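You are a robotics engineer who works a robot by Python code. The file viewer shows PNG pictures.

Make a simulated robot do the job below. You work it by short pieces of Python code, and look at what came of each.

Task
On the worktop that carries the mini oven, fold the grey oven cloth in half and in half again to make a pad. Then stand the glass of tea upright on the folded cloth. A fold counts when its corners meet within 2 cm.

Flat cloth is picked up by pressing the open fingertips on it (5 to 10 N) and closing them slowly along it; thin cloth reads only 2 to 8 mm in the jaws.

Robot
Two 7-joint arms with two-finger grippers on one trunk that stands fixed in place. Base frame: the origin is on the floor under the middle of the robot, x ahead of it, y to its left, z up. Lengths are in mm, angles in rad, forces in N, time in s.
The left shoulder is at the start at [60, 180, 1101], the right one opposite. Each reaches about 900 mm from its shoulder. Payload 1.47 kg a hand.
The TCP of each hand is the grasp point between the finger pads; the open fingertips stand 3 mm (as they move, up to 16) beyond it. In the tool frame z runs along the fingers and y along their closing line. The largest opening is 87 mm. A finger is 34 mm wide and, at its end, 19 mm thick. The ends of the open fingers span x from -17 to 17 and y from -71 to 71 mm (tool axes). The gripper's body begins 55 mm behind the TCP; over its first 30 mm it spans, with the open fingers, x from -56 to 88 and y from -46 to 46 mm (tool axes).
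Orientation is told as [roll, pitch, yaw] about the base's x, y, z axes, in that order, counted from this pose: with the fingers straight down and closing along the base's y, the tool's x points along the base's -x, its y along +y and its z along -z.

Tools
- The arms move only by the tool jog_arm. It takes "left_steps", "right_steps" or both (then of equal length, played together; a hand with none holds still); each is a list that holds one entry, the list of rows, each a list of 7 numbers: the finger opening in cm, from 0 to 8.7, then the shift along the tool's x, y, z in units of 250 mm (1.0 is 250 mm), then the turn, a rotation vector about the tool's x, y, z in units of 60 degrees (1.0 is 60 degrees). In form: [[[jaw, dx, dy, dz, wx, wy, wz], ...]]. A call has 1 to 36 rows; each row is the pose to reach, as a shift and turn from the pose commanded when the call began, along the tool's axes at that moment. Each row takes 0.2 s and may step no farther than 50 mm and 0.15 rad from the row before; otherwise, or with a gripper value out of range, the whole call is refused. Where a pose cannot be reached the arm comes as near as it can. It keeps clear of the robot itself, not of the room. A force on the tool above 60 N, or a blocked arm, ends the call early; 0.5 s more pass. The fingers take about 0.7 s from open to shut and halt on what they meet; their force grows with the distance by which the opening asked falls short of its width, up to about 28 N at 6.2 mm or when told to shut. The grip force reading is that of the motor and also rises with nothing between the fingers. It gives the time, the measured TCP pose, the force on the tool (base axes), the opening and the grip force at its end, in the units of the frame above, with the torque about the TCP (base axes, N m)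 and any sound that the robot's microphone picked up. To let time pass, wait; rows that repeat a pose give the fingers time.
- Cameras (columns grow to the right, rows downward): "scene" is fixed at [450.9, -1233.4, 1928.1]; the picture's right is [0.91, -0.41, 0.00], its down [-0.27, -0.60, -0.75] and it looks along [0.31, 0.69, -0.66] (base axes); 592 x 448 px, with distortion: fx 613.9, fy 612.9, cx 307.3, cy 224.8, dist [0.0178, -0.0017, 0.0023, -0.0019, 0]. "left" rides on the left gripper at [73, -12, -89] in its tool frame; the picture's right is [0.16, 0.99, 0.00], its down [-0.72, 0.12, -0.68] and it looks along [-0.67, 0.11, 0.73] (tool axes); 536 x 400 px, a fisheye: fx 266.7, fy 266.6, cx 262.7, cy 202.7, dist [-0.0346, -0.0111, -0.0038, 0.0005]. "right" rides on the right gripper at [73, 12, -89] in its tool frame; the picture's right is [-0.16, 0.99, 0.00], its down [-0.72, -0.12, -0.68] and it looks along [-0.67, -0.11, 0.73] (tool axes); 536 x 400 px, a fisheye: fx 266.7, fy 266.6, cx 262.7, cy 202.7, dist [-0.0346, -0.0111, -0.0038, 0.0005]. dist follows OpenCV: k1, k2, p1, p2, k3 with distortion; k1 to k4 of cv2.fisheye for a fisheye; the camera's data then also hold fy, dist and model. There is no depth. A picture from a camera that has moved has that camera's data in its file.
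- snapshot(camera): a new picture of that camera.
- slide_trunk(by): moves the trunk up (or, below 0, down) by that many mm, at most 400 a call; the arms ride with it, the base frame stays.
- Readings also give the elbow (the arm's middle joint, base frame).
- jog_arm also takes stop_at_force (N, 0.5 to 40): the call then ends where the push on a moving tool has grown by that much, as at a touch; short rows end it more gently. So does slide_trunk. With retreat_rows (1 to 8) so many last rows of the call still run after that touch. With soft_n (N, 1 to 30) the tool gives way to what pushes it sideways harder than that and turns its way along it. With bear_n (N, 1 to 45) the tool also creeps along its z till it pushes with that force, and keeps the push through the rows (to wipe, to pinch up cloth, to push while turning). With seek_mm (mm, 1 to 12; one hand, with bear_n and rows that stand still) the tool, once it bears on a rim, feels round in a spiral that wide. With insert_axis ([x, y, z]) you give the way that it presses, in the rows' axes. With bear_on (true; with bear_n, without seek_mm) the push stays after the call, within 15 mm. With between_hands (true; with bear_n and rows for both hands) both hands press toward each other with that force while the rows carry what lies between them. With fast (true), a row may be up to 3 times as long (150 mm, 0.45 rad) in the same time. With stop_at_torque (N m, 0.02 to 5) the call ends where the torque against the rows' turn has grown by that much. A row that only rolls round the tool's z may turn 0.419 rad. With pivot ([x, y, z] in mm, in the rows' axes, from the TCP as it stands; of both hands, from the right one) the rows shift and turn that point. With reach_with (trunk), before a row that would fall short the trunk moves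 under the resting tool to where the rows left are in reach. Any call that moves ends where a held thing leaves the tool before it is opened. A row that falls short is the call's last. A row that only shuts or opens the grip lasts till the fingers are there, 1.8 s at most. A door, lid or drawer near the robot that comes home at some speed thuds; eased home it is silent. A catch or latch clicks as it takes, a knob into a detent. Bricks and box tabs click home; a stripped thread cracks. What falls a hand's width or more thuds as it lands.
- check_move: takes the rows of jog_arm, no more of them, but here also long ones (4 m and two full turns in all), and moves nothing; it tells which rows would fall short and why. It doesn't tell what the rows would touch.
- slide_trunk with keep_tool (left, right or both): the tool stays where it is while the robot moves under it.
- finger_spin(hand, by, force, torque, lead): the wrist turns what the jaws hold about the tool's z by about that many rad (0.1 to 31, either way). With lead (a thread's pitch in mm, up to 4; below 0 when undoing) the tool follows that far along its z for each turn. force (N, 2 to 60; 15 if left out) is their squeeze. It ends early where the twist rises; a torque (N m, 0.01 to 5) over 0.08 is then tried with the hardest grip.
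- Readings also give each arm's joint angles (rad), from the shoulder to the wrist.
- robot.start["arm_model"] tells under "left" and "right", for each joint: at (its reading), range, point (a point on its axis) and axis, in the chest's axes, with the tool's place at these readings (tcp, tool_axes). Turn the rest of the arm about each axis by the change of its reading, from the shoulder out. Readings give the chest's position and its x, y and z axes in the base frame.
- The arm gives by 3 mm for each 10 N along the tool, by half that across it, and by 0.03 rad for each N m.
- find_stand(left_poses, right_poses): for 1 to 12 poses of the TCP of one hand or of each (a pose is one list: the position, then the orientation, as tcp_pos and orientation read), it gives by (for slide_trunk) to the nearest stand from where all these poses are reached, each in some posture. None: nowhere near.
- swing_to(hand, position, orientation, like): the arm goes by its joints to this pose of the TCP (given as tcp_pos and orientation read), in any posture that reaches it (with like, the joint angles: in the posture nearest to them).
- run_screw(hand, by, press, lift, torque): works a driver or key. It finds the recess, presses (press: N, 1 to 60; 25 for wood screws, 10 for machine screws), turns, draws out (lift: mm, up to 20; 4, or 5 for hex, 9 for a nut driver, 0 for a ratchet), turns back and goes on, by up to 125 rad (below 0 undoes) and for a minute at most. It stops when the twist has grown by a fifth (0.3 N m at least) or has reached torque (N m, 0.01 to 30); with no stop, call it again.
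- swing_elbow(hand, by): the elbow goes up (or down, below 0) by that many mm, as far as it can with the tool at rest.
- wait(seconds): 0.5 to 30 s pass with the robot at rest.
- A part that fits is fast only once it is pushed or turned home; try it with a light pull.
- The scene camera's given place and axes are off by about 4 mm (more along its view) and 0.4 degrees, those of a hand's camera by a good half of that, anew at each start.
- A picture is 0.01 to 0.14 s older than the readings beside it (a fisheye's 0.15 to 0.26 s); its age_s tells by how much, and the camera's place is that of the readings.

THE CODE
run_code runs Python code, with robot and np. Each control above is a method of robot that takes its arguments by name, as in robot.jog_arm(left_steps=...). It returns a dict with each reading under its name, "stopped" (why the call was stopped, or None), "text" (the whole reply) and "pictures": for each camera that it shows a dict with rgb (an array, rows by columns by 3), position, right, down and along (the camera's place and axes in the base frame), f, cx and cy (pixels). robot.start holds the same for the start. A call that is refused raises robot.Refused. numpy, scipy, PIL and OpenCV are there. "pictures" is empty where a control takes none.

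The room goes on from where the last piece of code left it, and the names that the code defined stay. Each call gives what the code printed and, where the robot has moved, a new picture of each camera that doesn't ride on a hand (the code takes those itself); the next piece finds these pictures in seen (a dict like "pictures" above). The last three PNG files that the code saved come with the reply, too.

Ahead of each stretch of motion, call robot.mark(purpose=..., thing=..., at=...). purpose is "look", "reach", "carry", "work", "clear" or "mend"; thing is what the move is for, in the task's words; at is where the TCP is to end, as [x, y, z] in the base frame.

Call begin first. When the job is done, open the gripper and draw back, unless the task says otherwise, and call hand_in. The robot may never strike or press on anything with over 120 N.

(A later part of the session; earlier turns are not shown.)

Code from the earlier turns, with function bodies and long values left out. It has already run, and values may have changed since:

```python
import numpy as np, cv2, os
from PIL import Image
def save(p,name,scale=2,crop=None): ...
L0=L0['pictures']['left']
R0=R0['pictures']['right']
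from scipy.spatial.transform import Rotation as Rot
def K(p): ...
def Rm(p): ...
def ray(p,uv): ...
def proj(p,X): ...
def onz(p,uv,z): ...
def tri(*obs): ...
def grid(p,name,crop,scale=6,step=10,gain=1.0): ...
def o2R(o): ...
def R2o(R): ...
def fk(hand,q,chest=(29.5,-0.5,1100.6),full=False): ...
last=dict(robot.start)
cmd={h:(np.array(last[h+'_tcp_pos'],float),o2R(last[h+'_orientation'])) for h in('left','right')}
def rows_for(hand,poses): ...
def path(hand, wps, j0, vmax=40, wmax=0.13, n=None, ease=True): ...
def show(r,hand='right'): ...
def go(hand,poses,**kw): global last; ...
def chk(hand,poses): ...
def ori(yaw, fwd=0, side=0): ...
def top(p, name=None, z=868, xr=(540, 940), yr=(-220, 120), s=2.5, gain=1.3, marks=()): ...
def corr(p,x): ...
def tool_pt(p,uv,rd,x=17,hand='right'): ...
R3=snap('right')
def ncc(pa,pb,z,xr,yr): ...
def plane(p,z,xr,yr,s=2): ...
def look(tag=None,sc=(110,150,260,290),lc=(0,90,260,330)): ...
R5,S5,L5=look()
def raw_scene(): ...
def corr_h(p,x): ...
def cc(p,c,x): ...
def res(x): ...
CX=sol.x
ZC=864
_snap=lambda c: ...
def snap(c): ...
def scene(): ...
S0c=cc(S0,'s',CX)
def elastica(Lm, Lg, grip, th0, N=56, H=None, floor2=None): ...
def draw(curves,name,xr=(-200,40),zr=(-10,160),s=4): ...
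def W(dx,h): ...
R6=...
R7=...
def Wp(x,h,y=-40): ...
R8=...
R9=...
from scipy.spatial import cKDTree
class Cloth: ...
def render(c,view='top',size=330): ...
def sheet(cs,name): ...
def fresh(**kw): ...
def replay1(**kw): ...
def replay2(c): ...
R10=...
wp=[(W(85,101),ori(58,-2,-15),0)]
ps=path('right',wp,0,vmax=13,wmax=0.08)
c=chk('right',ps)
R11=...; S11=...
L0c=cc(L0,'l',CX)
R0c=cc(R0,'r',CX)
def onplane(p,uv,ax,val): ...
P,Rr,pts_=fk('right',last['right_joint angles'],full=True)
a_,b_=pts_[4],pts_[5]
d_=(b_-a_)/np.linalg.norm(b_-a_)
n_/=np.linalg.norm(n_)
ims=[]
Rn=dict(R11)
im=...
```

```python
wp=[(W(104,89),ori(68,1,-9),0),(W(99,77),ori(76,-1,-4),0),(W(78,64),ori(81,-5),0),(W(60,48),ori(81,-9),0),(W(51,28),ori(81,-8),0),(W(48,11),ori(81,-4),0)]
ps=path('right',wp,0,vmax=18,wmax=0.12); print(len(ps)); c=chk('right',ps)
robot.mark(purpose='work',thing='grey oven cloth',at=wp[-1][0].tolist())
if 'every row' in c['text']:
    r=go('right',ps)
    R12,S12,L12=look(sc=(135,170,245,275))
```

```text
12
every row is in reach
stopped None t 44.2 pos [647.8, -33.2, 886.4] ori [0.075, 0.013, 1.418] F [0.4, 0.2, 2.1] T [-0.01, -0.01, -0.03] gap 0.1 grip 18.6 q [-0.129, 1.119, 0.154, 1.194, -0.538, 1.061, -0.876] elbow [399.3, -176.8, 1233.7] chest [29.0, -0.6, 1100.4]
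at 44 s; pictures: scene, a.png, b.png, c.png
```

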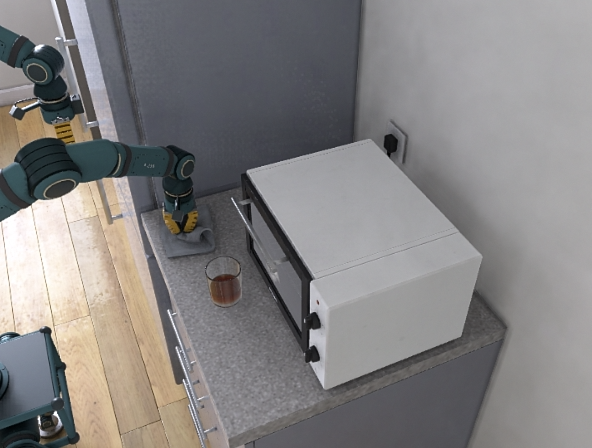

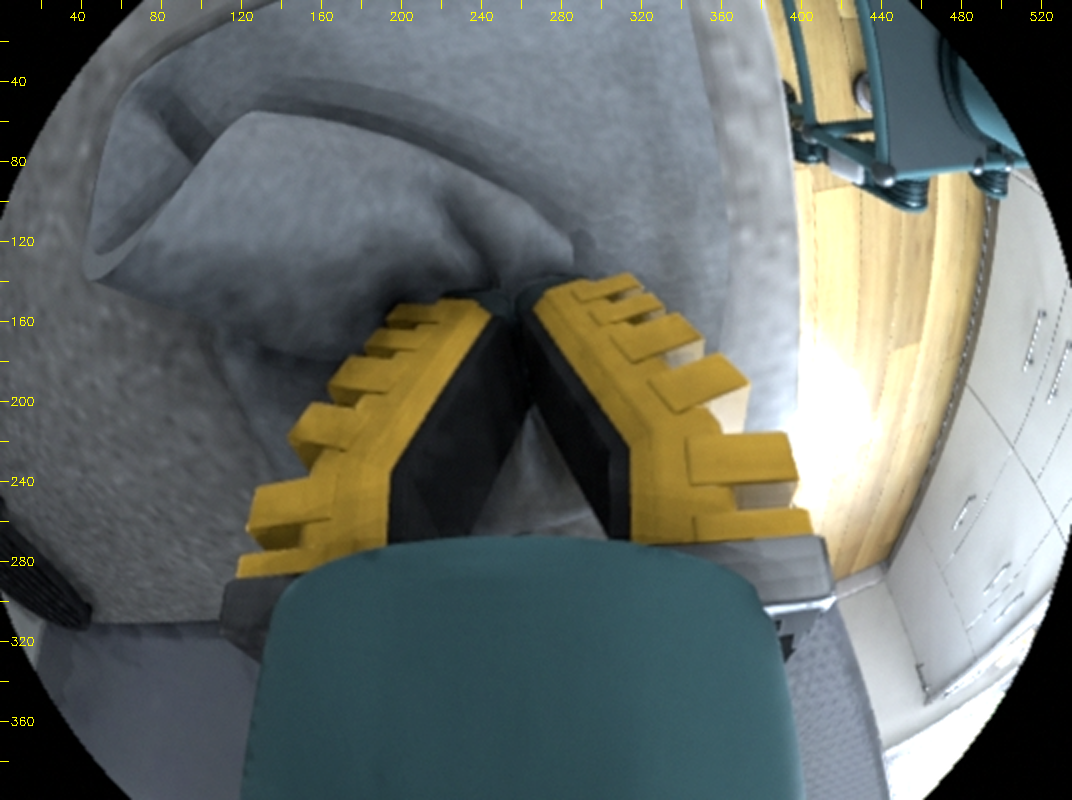

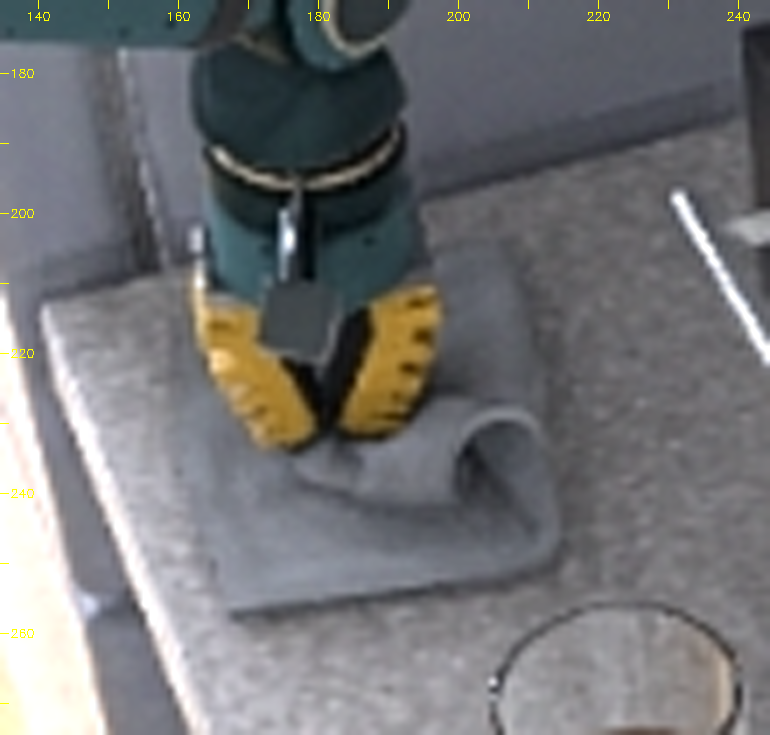

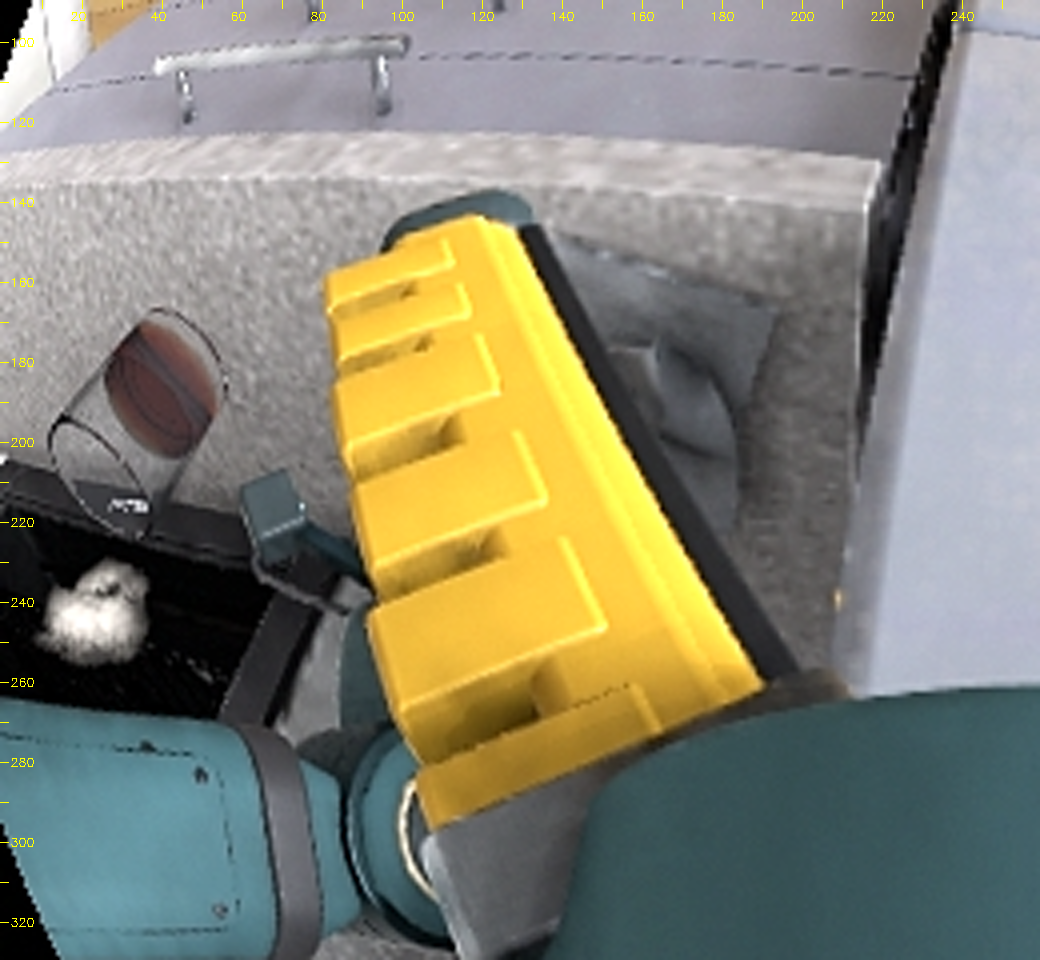

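```python
p0,Rc=cmd['right']
wp=[(p0+[0,0,14],Rc,14),(np.array([640,-45,985.]),ori(81,0),30)]
ps=path('right',wp,0,vmax=20); print(len(ps))
robot.mark(purpose='clear',thing='grey oven cloth',at=wp[-1][0].tolist())
r=go('right',ps)
R13,S13,L13=look(sc=(135,170,245,275))
top(R13,'d.png',z=868,xr=(560,780),yr=(-160,100),s=4)
```

```text
8
stopped None t 46.2 pos [639.6, -46.0, 982.0] ori [0.008, 0.001, 1.417] F [-0.3, 0.1, -0.2] T [0.0, 0.03, -0.01] gap 31.1 grip 4.0 q [-0.157, 0.911, 0.166, 1.312, -0.531, 1.094, -0.862] elbow [367.7, -195.3, 1302.2] chest [29.1, -0.5, 1100.4]
at 46 s; pictures: scene, b.png, c.png, d.png
```

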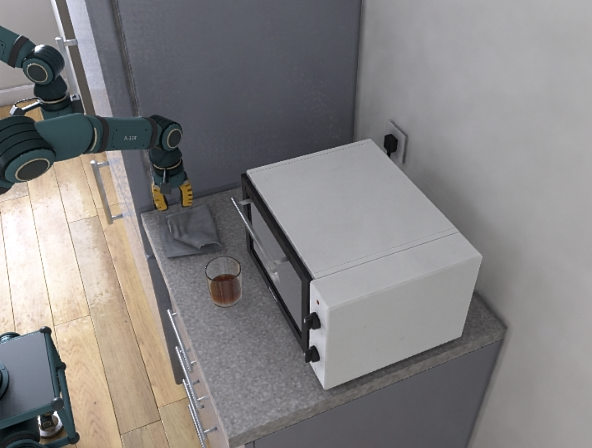

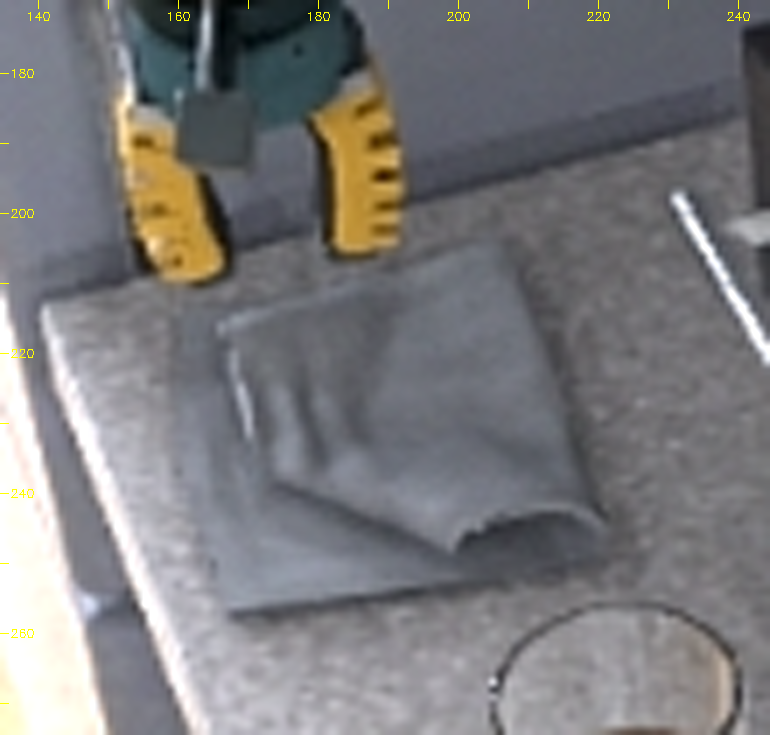

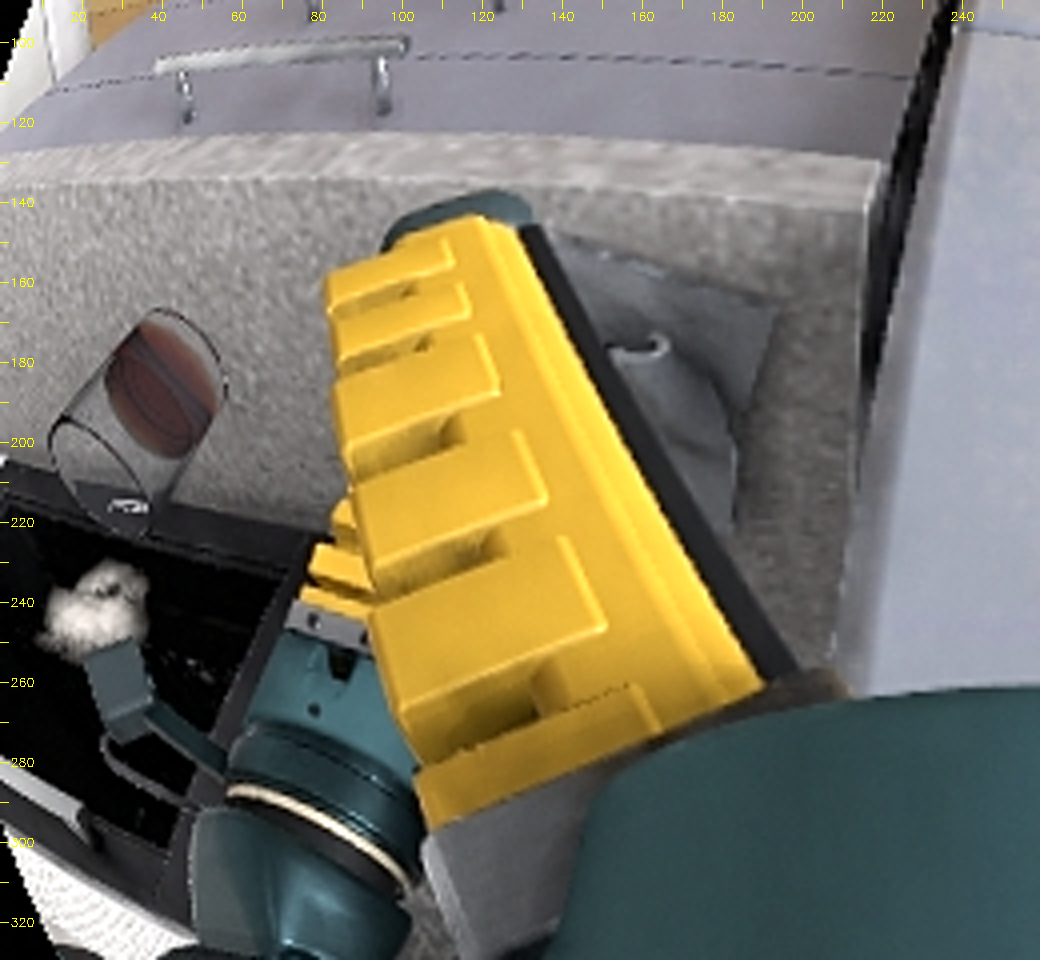

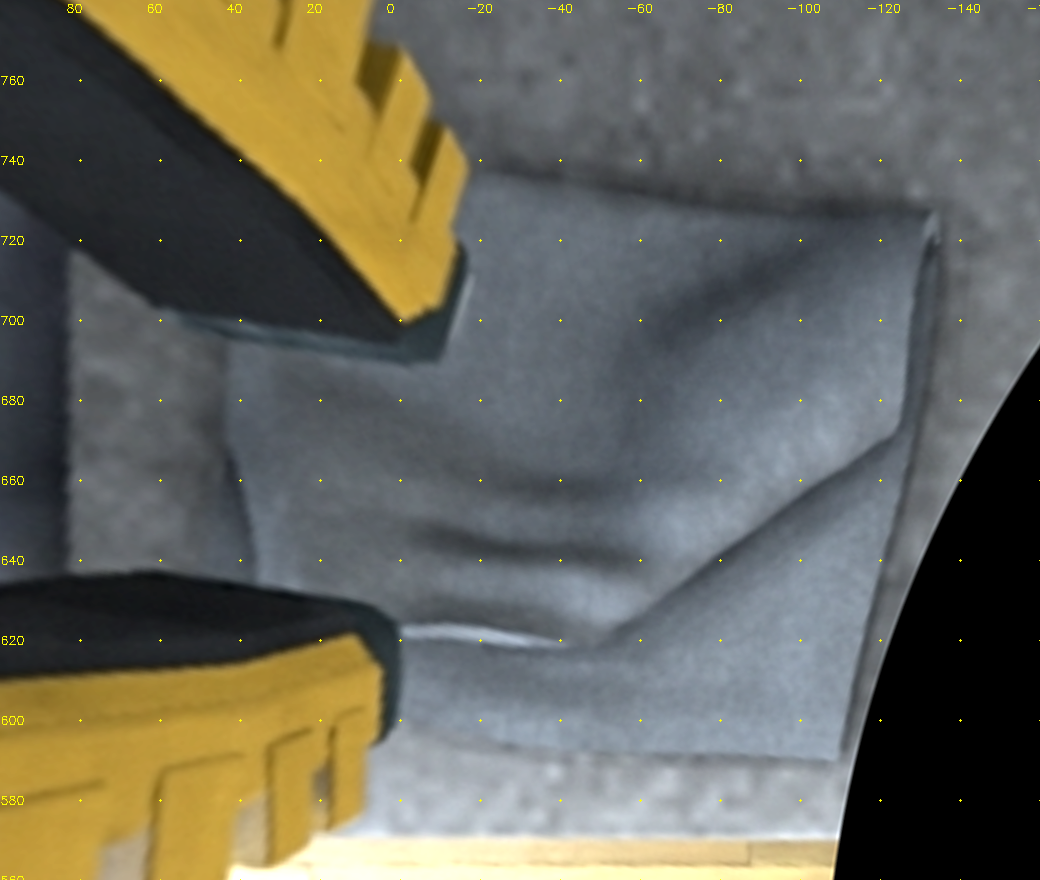

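```python
def hori(yaw,fwd,splay=0): return Rot.from_euler('z',np.radians(splay)).as_matrix()@ori(yaw,fwd)
for nm,(x,z,f) in dict(grip=(548,860,82),top=(520,1085,75),far=(690,990,70),end=(590,895,50)).items():
    r=robot.find_stand(left_poses=[[x,-15,z,*R2o(hori(-90,f,-5))]],right_poses=[[x,-148,z,*R2o(hori(90,f,12))]]); print(nm,r['text'])
for h,w in (('left',[((500,60,960),hori(-50,50,-3),50),((505,-12,862),hori(-90,82,-5),40)]),('right',[((520,-110,930),hori(90,50,6),50),((505,-155,862),hori(90,82,12),40)])):
    ps=path(h,w,40); print(h,len(ps)); chk(h,ps)
print(onz(L13,(165,176),875),onz(L13,(152,175.5),875),tri((L13,(167,176)),(S13,(165.5,216))))
grid(R13,'a.png',(60,0,420,240),3,10,gain=1.5)
```

```text
grip by: 0.0
top by: 0.0
far by: 0.0
end by: 0.0
left 22
every row is in reach
right 16
every row is in reach
[630.6483  11.7104 875.    ] [632.4649 -10.7847 875.    ] (array([621.3,  19.2, 886.7]), [np.float64(0.5), np.float64(0.5)])
at 46 s; pictures: scene, a.png
```

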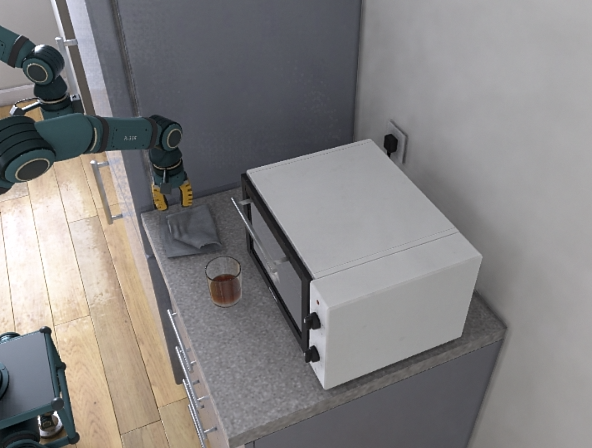

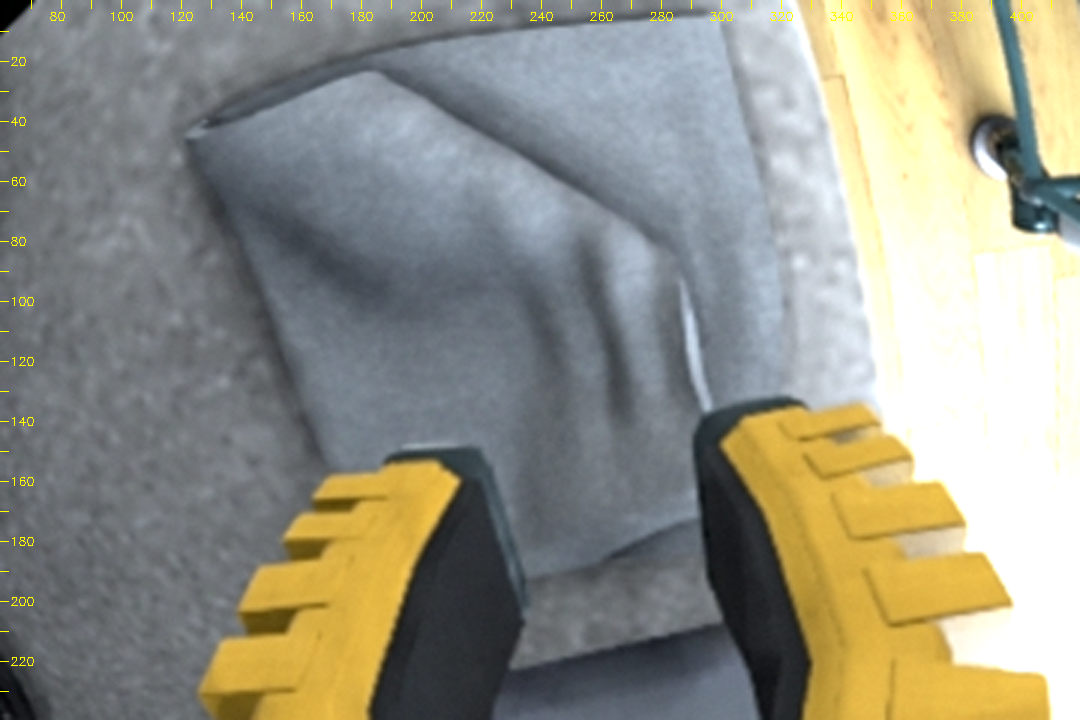

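```python
Pp=np.array([675,-32,888.]); Pq=np.array([619.3,-74.6,0])
robot.mark(purpose='mend',thing='grey oven cloth',at=[675,-32,881])
r=go('right',path('right',[(np.array([668,-34,925.]),ori(81.5),38),(Pp,ori(81.5),40)],30,vmax=25))
dxy=Pq-Pp; dxy[2]=0
poses=[(Pp-[0,0,4],ori(81.5),40)]*4+[(Pp-[0,0,4]+dxy*f,ori(81.5+8.5*f),40) for f in (0.05,0.13,0.22,0.3,0.35)]
r=go('right',poses,bear_n=3)
R14,S14,L14=look(sc=(125,170,245,285))
```

```text
stopped None t 48.1 pos [674.0, -30.9, 884.4] ori [0.008, 0.003, 1.423] F [-0.3, 0.3, 0.5] T [-0.01, -0.04, -0.01] gap 41.4 grip 3.9 q [-0.14, 1.155, 0.138, 1.117, -0.557, 1.031, -0.892] elbow [404.1, -167.6, 1223.7] chest [29.0, -0.5, 1100.4]
t: 50.5
left_tcp_pos: [444.5, 136.8, 1102.1]
left_orientation: [-0.001, 0.0, -0.001]
left_force: [-0.2, 0.5, -0.1]
left_torque: [0.0, 0.02, 0.01]
left_finger_gap: 86.8
left_gripper_force: 0.1
left_joint angles: [-0.267, 0.211, 0.005, 2.033, -0.396, 1.03, 0.501]
left_elbow: [168.8, 269.1, 1437.0]
right_tcp_pos: [653.5, -46.7, 882.8]
right_orientation: [0.005, -0.002, 1.471]
right_force: [-0.1, -0.5, 2.6]
right_torque: [0.03, -0.04, 0.0]
right_finger_gap: 40.5
right_gripper_force: 4.5
right_joint angles: [-0.115, 1.087, 0.138, 1.257, -0.576, 0.958, -0.913]
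right_elbow: [397.6, -184.3, 1243.9]
right joints allow a turn about the tool's z of: [4.712, -2.269]
trunk travel left (down, up): [-100.0, 130.0]
chest position: [29.0, -0.5, 1100.4]
chest axes: [[1.0, 0.0, 0.0], [0.0, 1.0, 0.0], [0.0, 0.0, 1.0]]
at 50 s; pictures: scene, a.png, b.png, c.png
```

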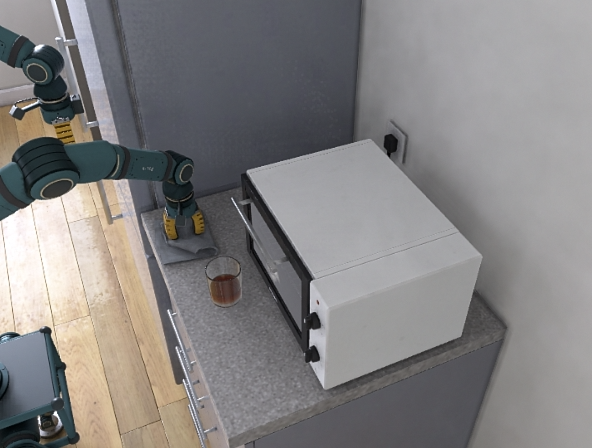

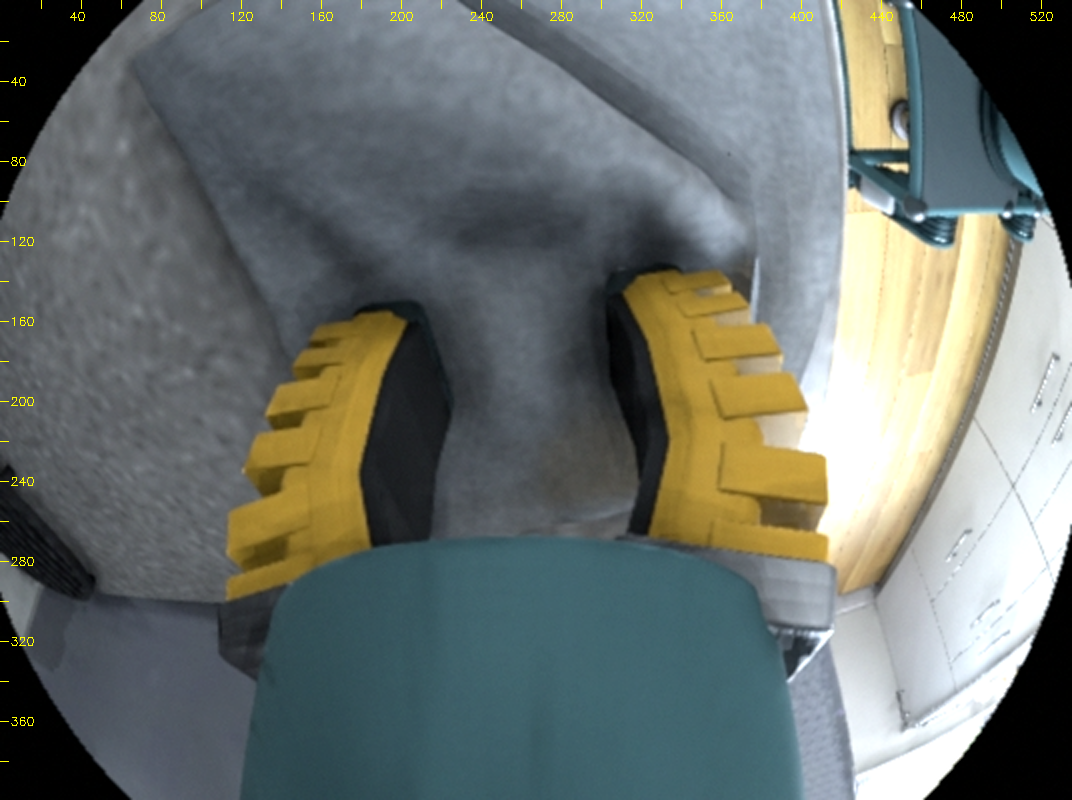

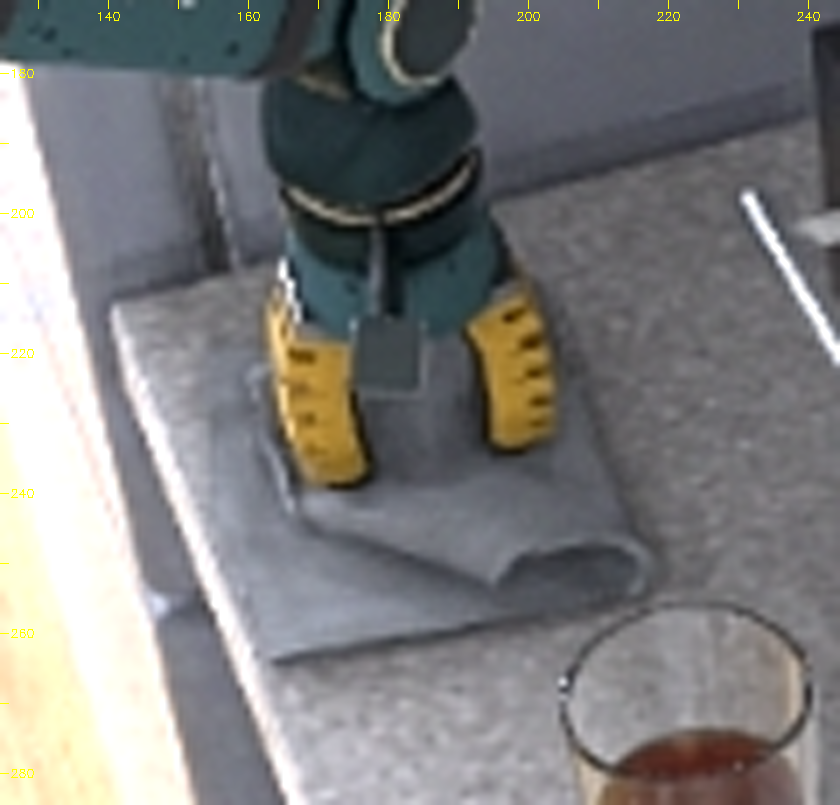

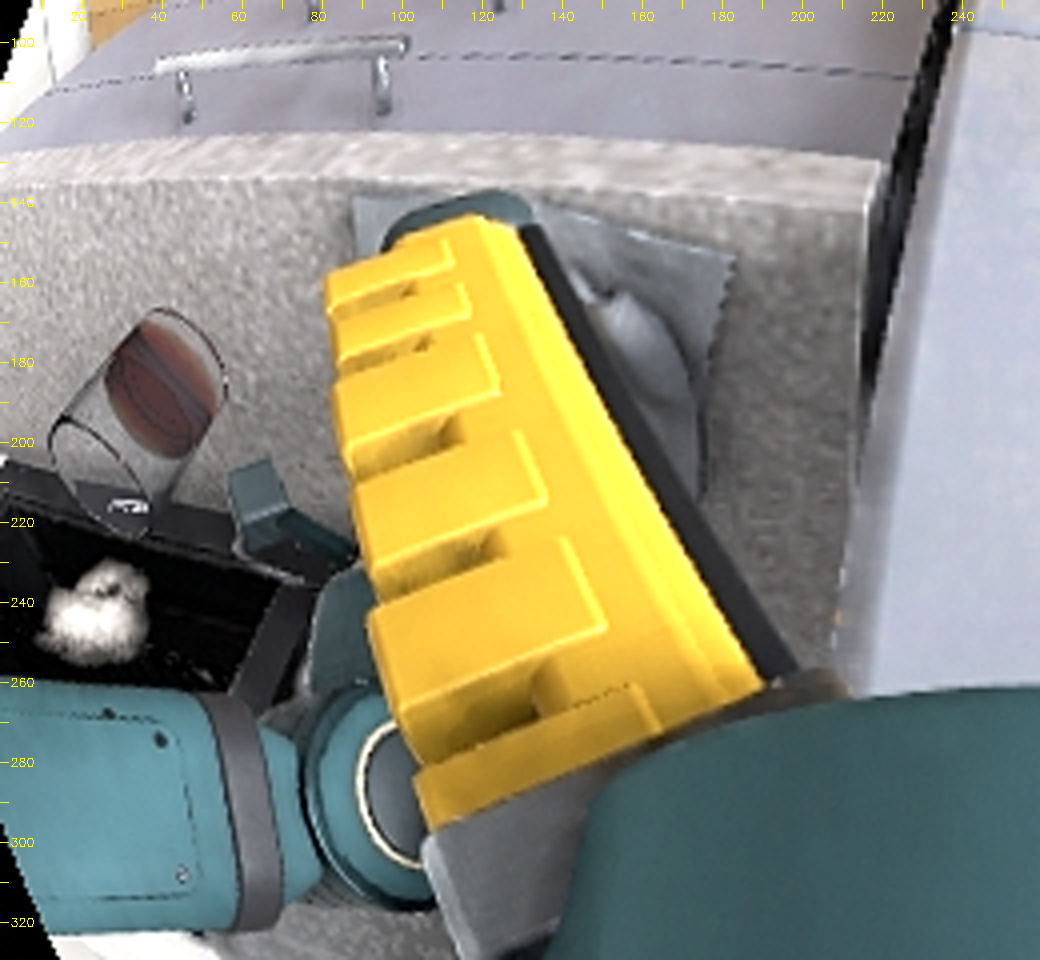

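```python
A=onz(L14,(88,138.7),ZC); B=onz(L14,(183.5,153.5),ZC); print(A,B,onz(S14,(163,264),ZC))
p0,Rc=cmd['right']; M=(A+B)/2; a_=np.degrees(np.arctan2(*(B-A)[:2])); print(M,a_)
rel=Rot.from_euler('z',np.radians(a_)).as_matrix()@(p0-M); Pq=np.array([545,-80,M[2]])+rel; y0=np.degrees(R2o(Rc)[2]); print(Pq,y0)
robot.mark(purpose='mend',thing='grey oven cloth',at=Pq.tolist())
poses=[(p0+(Pq-p0)*f,ori(y0+a_*f),40) for f in (0.06,0.2,0.37,0.54,0.71,0.86,0.96,1.0)]
r=go('right',poses,bear_n=3)
R15,S15,L15=look(sc=(125,180,245,295))
```

```text
[ 577.4732 -130.6806  864.    ] [592.4797  40.4908 864.    ] [ 573.8645 -126.7905  864.    ]
[584.9764 -45.0949 864.    ] 5.010288764198181
[613.4019 -75.6145 882.8   ] 84.2820916637441
t: 52.5
left_tcp_pos: [444.5, 136.8, 1102.2]
left_orientation: [-0.001, 0.0, -0.001]
left_force: [0.2, 0.2, 0.1]
left_torque: [-0.01, 0.02, 0.02]
left_finger_gap: 86.8
left_gripper_force: 0.1
left_joint angles: [-0.267, 0.211, 0.005, 2.033, -0.396, 1.03, 0.501]
left_elbow: [168.8, 269.1, 1437.0]
right_tcp_pos: [613.6, -75.8, 882.7]
right_orientation: [-0.003, 0.006, 1.564]
right_force: [1.0, 0.1, 2.7]
right_torque: [0.05, 0.0, -0.02]
right_finger_gap: 40.5
right_gripper_force: 4.5
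right_joint angles: [-0.08, 0.967, 0.124, 1.497, -0.63, 0.843, -0.946]
right_elbow: [381.1, -211.5, 1275.4]
right joints allow a turn about the tool's z of: [5.061, -2.269]
trunk travel left (down, up): [-100.0, 130.0]
chest position: [28.9, -0.4, 1100.4]
chest axes: [[1.0, 0.0, 0.0001], [0.0, 1.0, -0.0001], [-0.0001, 0.0001, 1.0]]
at 53 s; pictures: scene, a.png, b.png, c.png
```

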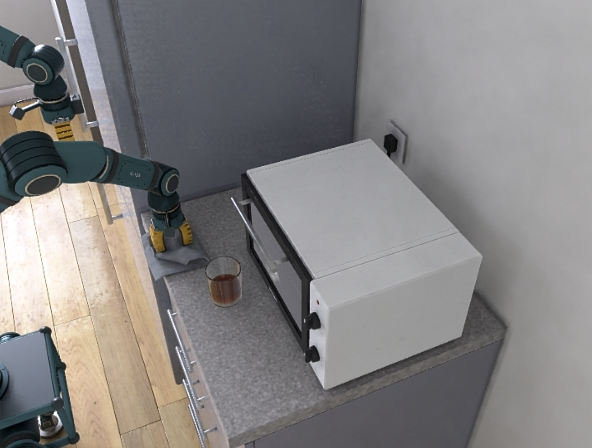

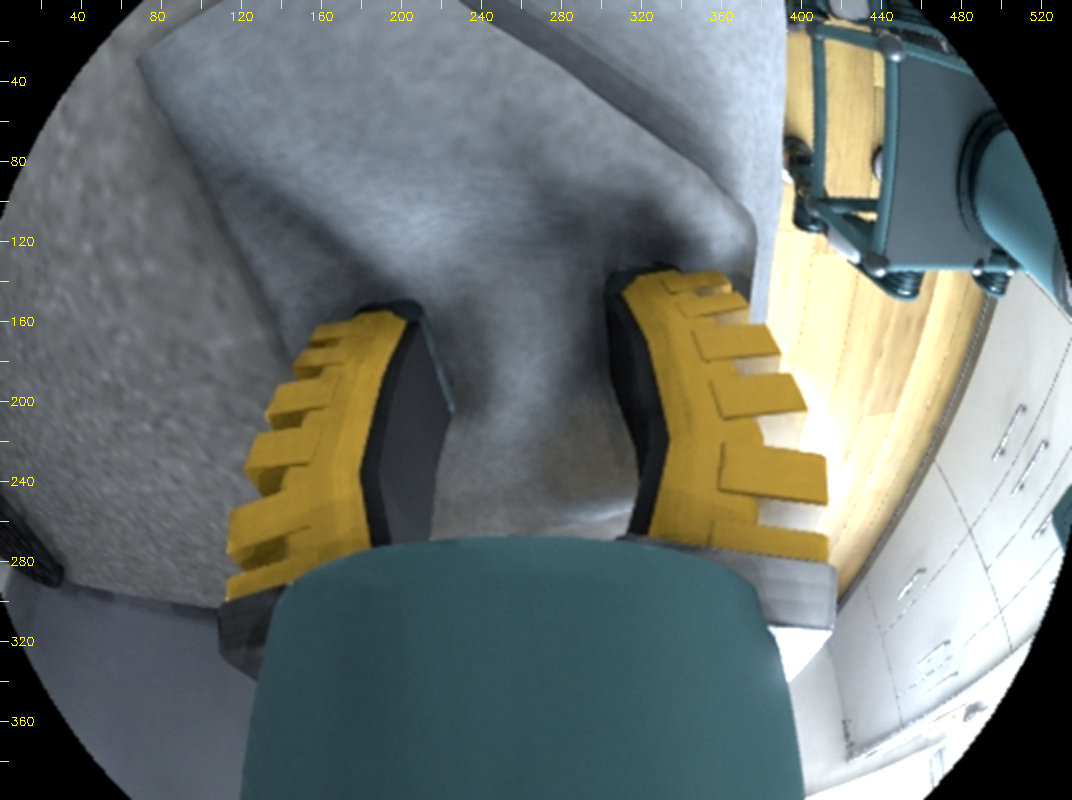

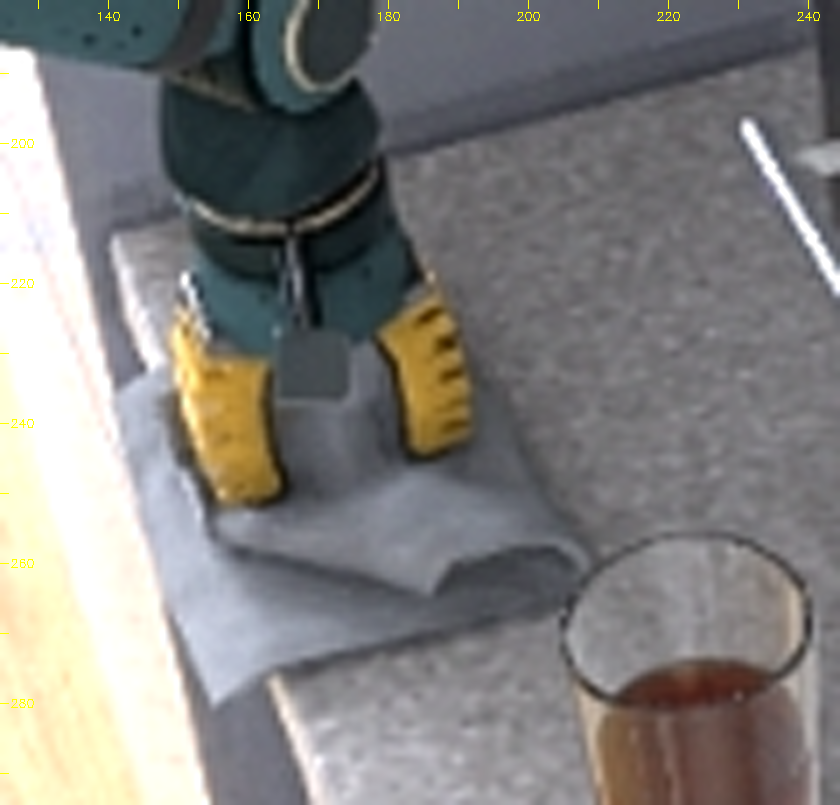

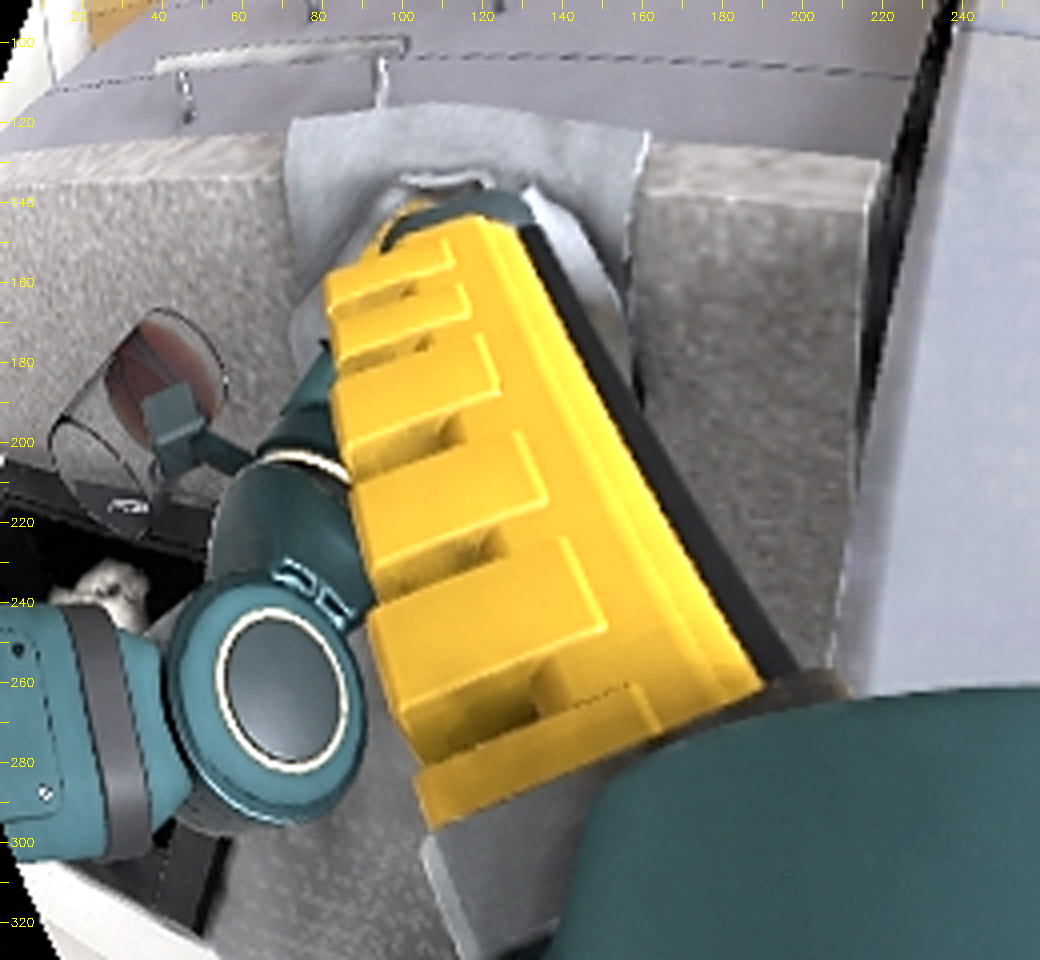

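```python
print('A',tri((L15,(72,119)),(S15,(155,280.5))),'B',tri((L15,(162,122)),(S15,(140.5,237))))
def go2(pl,pr,**kw):
    global last
    r=robot.jog_arm(left_steps=[rows_for('left',pl)],right_steps=[rows_for('right',pr)],**kw); last=r
    for h,p in (('left',pl),('right',pr)):
        cmd[h]=(np.array(r[h+'_tcp_pos'],float),o2R(r[h+'_orientation'])) if (r['stopped'] or kw.get('bear_n')) else (np.array(p[-1][0],float),p[-1][1]); show(r,h)
    tx=[l for l in r['text'].split('\n') if not l.startswith(('left_','right_','t:','chest','trunk','left joints','right joints'))]
    if tx: print(tx)
    return r
def chk2(pl,pr):
    r=robot.check_move(left_steps=[rows_for('left',pl)],right_steps=[rows_for('right',pr)]); print(r['text']); return 'every row' in r['text'] and 'short' not in r['text']
def path2(wl,wr,jl,jr,**kw):
    n=max(len(path('left',wl,jl,**kw)),len(path('right',wr,jr,**kw))); return path('left',wl,jl,n=n,**kw),path('right',wr,jr,n=n,**kw)
def hand_pts(p,R):
    q=[]
    for z in np.arange(-240,16,8):
        rr=(17,24) if z>-10 else ((17,48) if z>-55 else (42,42))
        for a in np.linspace(0,2*np.pi,16,endpoint=False): q.append([rr[0]*np.cos(a),rr[1]*np.sin(a),z])
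    for x in (-56,): 
        for y in (-18,0,18):
            for z in (-55,-75,-100): q.append([x,y,z])
    for x in (70,88,105):
        for y in (-28,0,28):
            for z in (-75,-100,-122): q.append([x,y,z])
    return np.array(p)+np.array(q)@R.T
def clear2(pl,pr):
    d=[cKDTree(hand_pts(a[0],a[1])).query(hand_pts(b[0],b[1]))[0].min() for a,b in zip(pl,pr)]; print('hand-hand',np.round(d))
def clear_env(ps):
    out=[]
    for p,R,j in ps:
        q=hand_pts(p,R)
        box=lambda lo,hi: np.linalg.norm(np.maximum(np.maximum(np.array(lo)-q,q-np.array(hi)),0),axis=1).min()
        gl=np.hypot(np.maximum(np.hypot(q[:,0]-679,q[:,1]+288)-41,0),np.maximum(q[:,2]-953,0)).min()
        out.append([box([562,110,0],[1300,800,2000]),box([569,-630,0],[1200,88,862]),box([772,-620,860],[1100,-177,1120]),box([728,-480,1078],[775,-212,1102]),gl])
    print('fridge,worktop,oven,handle,glass',np.min(out,0).round())
p0,Rc=cmd['right']
wl=[((470,70,985),hori(-45,42,-2),60),((492,-2,880),hori(-85,80,-4),40),((505,-12,859),hori(-90,87,-4),36)]
wr=[(p0+[-4,-3,28],hori(90,6,1),40),((545,-120,925),hori(90,45,7),40),((505,-148,885),hori(90,75,11),38),((505,-152,859),hori(90,87,12),36)]
pl,pr=path2(wl,wr,87,40); print(len(pl)); clear2(pl,pr); clear_env(pl); clear_env(pr); ok=chk2(pl,pr)
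```

```text
A (array([ 543.8, -165.3,  856.4]), [np.float64(0.4), np.float64(0.4)]) B (array([547.5,   4.6, 853.4]), [np.float64(0.1), np.float64(0.1)])
23
hand-hand [183. 175. 165. 153. 140. 130. 122. 116. 113. 110. 103.  92.  83.  76.  72.  66.  63.  58.  54.  51.  47.  45.  45.]
fridge,worktop,oven,handle,glass [ 61.  55. 299. 349. 267.]
fridge,worktop,oven,handle,glass [129.  15. 132. 112.  74.]
left hand would fall short: row 19, 20, 21, 22 (row 19: the arm would meet the other arm; short by 9.0 mm and 0.07 rad; another posture of the arm reaches the last pose; with reach_with the robot looks for a place from which the rows are in reach)
at 53 s; pictures: scene
```

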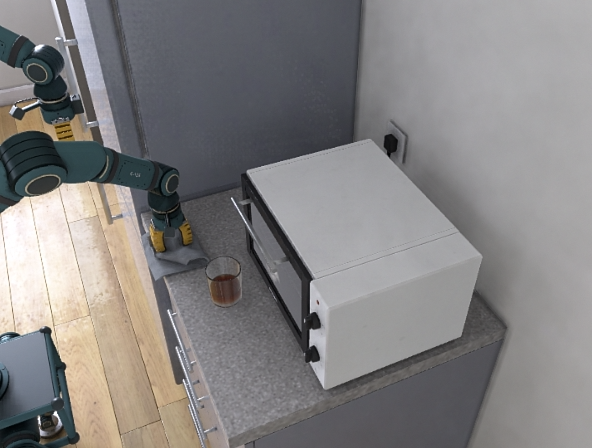

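```python
def plan_pre(sl,sr,f,yl=-12,yr=-149,z=859,x=505):
    wl=[((470,70,985),hori(-45,f/2,sl/2),60),((x-13,yl+10,z+21),hori(-85,f-7,sl),40),((x,yl,z),hori(-90,f,sl),36)]
    wr=[(p0+[-4,-3,28],hori(90,6,1),40),((545,-120,925),hori(90,f/2,sr/2),40),((x,yr,z+26),hori(90,f-12,sr),38),((x,yr,z),hori(90,f,sr),36)]
    return path2(wl,wr,87,40)
def short(pl,pr):
    return robot.check_move(left_steps=[rows_for('left',pl)],right_steps=[rows_for('right',pr)])['text'][:170]
for sl,sr in ((-4,20),(-10,12),(-10,18),(-15,15),(-15,22),(-22,22)):
    pl,pr=plan_pre(sl,sr,87); n=len(pl)
    seq=[(546,859,87,-80),(520,1080,75,-90),(675,990,70,-95),(590,895,55,-95)]
    pl=pl[1::2]+[(np.array([x,yc+67,z]),hori(-90,f,sl),0) for x,z,f,yc in seq]; pr=pr[1::2]+[(np.array([x,yc-67,z]),hori(90,f,sr),0) for x,z,f,yc in seq]
    print(sl,sr,len(pl),short(pl,pr)); clear_env(pl[-3:]); clear_env(pr[-3:])
```

```text
-4 20 15 left hand would fall short: row 11, 12 (row 11: the arm would meet the other arm; short by 11.0 mm and 0.052 rad; another posture of the arm reaches the last pose; with r
fridge,worktop,oven,handle,glass [ 25.   9. 159. 174. 181.]
fridge,worktop,oven,handle,glass [232.   9.  81.  79.  36.]
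-10 12 15 left hand would fall short: row 9, 10, 11, 12, 13 (row 9: the arm would meet the other arm; short by 9.0 mm and 0.07 rad; another posture of the arm reaches the last pose
fridge,worktop,oven,handle,glass [ 13.   9. 159. 182. 189.]
fridge,worktop,oven,handle,glass [225.   9.  82.  79.  41.]
-10 18 15 left hand would fall short: row 10 (row 10: the arm would meet the other arm; short by 25.0 mm and 0.175 rad; another posture of the arm reaches the last pose; with reach
fridge,worktop,oven,handle,glass [ 13.   9. 159. 182. 189.]
fridge,worktop,oven,handle,glass [231.   9.  81.  79.  37.]
-15 15 16 left hand would fall short: row 9, 10, 11, 12, 13, 14, 15, 16 (row 9: the arm would meet the other arm; short by 9.0 mm and 0.07 rad; another posture of the arm reaches t
fridge,worktop,oven,handle,glass [  4.   9. 159. 188. 196.]
fridge,worktop,oven,handle,glass [228.   9.  81.  79.  39.]
-15 22 16 left hand would fall short: row 9, 10, 11, 12, 13, 14, 15, 16 (row 9: the arm would meet the other arm; short by 5.0 mm and 0.035 rad; another posture of the arm reaches 
fridge,worktop,oven,handle,glass [  4.   9. 159. 188. 196.]
fridge,worktop,oven,handle,glass [234.   9.  81.  78.  36.]
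-22 22 16 left hand would fall short: row 9, 10, 11, 12, 13, 14 (row 9: joint 4, 5 at its end (1 is at the shoulder); short by 30.0 mm and 0.227 rad; another posture of the arm rea
fridge,worktop,oven,handle,glass [  0.   9. 160. 189. 203.]
fridge,worktop,oven,handle,glass [234.   9.  81.  78.  36.]
at 53 s; pictures: scene
```

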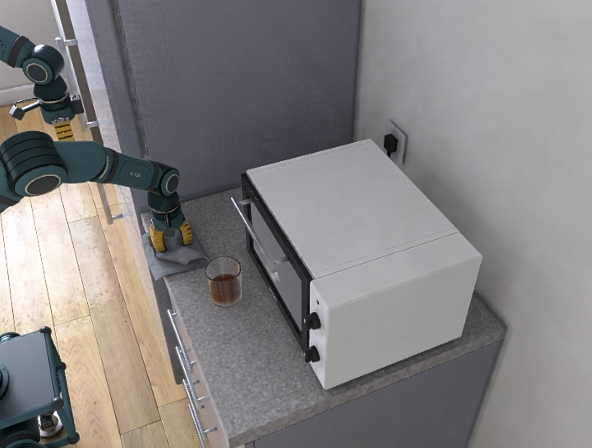

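```python
for f in (55,62,70):
  for sl,sr in ((0,10),(-6,14),(0,22)):
    pl,pr=plan_pre(sl,sr,f,z=866,x=520); n=len(pl)
    seq=[(550,867,f,-80),(530,980,f,-85),(530,1090,f,-90),(610,1070,f,-95),(680,995,f-5,-95),(590,895,50,-95)]
    pl=pl+[(np.array([x,yc+67,z]),hori(-90,f_,sl),0) for x,z,f_,yc in seq]; pr=pr+[(np.array([x,yc-67,z]),hori(90,f_,sr),0) for x,z,f_,yc in seq]
    print(f,sl,sr,n,short(pl,pr))
```

```text
55 0 10 19 every row is in reach
55 -6 14 20 every row is in reach
55 0 22 19 every row is in reach
62 0 10 20 every row is in reach
62 -6 14 21 every row is in reach
62 0 22 20 every row is in reach
70 0 10 21 every row is in reach
70 -6 14 21 every row is in reach
70 0 22 21 every row is in reach
at 53 s; pictures: scene
```

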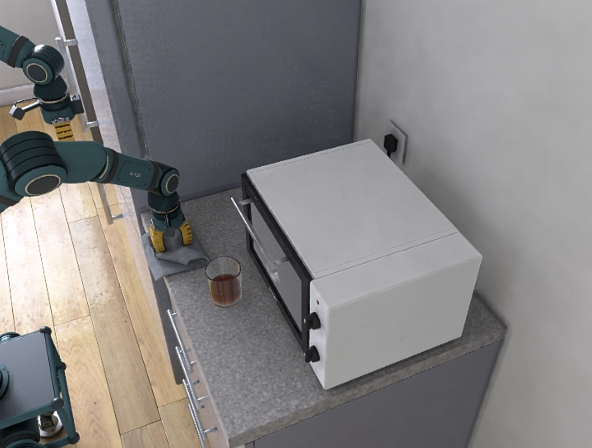

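```python
RL=hori(-90,70,-2); RR=hori(90,70,10)
wl=[((472,68,985),hori(-45,35,-1),60),((500,0,885),hori(-85,64,-2),36),((518,-13,861),RL,30)]
wr=[(p0+[-4,-3,28],hori(90,6,1),40),((548,-120,925),hori(90,38,5),38),((514,-150,888),hori(90,62,9),32),((518,-153,861),RR,30)]
pl,pr=path2(wl,wr,87,40); print(len(pl)); clear2(pl,pr); clear_env(pl); clear_env(pr); ok=chk2(pl,pr)
if ok:
    robot.mark(purpose='reach',thing='corners of the grey oven cloth',at=[518,-153,861])
    r=go2(pl,pr)
    R16,S16,L16=look(sc=(100,190,240,320),lc=(130,30,400,280))
```

```text
21
hand-hand [182. 174. 163. 149. 135. 124. 115. 108. 103.  99.  88.  77.  71.  68.  64.  60.  55.  50.  44.  40.  39.]
fridge,worktop,oven,handle,glass [ 61.  39. 285. 332. 259.]
fridge,worktop,oven,handle,glass [129.  15. 132. 112.  74.]
every row is in reach
stopped stopped in row 4 (right hand): the held thing left the tool; the commanded pose is now the measured one t 53.7 pos [447.1, 132.3, 1092.4] ori [0.022, -0.046, -0.063] F [0.6, 0.8, -0.3] T [-0.01, -0.02, 0.02] gap 81.3 grip 1.3 q [-0.278, 0.216, 0.009, 2.066, -0.452, 0.969, 0.492] elbow [170.8, 267.8, 1437.5] chest [29.0, -0.4, 1100.4]
stopped stopped in row 4 (right hand): the held thing left the tool; the commanded pose is now the measured one t 53.7 pos [613.8, -77.0, 896.8] ori [-0.05, 0.006, 1.575] F [0.5, 1.0, 0.0] T [-0.02, 0.03, 0.01] gap 44.5 grip 4.3 q [-0.093, 0.918, 0.113, 1.552, -0.653, 0.798, -0.929] elbow [370.1, -211.0, 1289.5] chest [29.0, -0.4, 1100.4]
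['stopped in row 4 (right hand): the held thing left the tool; the commanded pose is now the measured one']
at 54 s; pictures: scene, a.png, b.png, c.png
```

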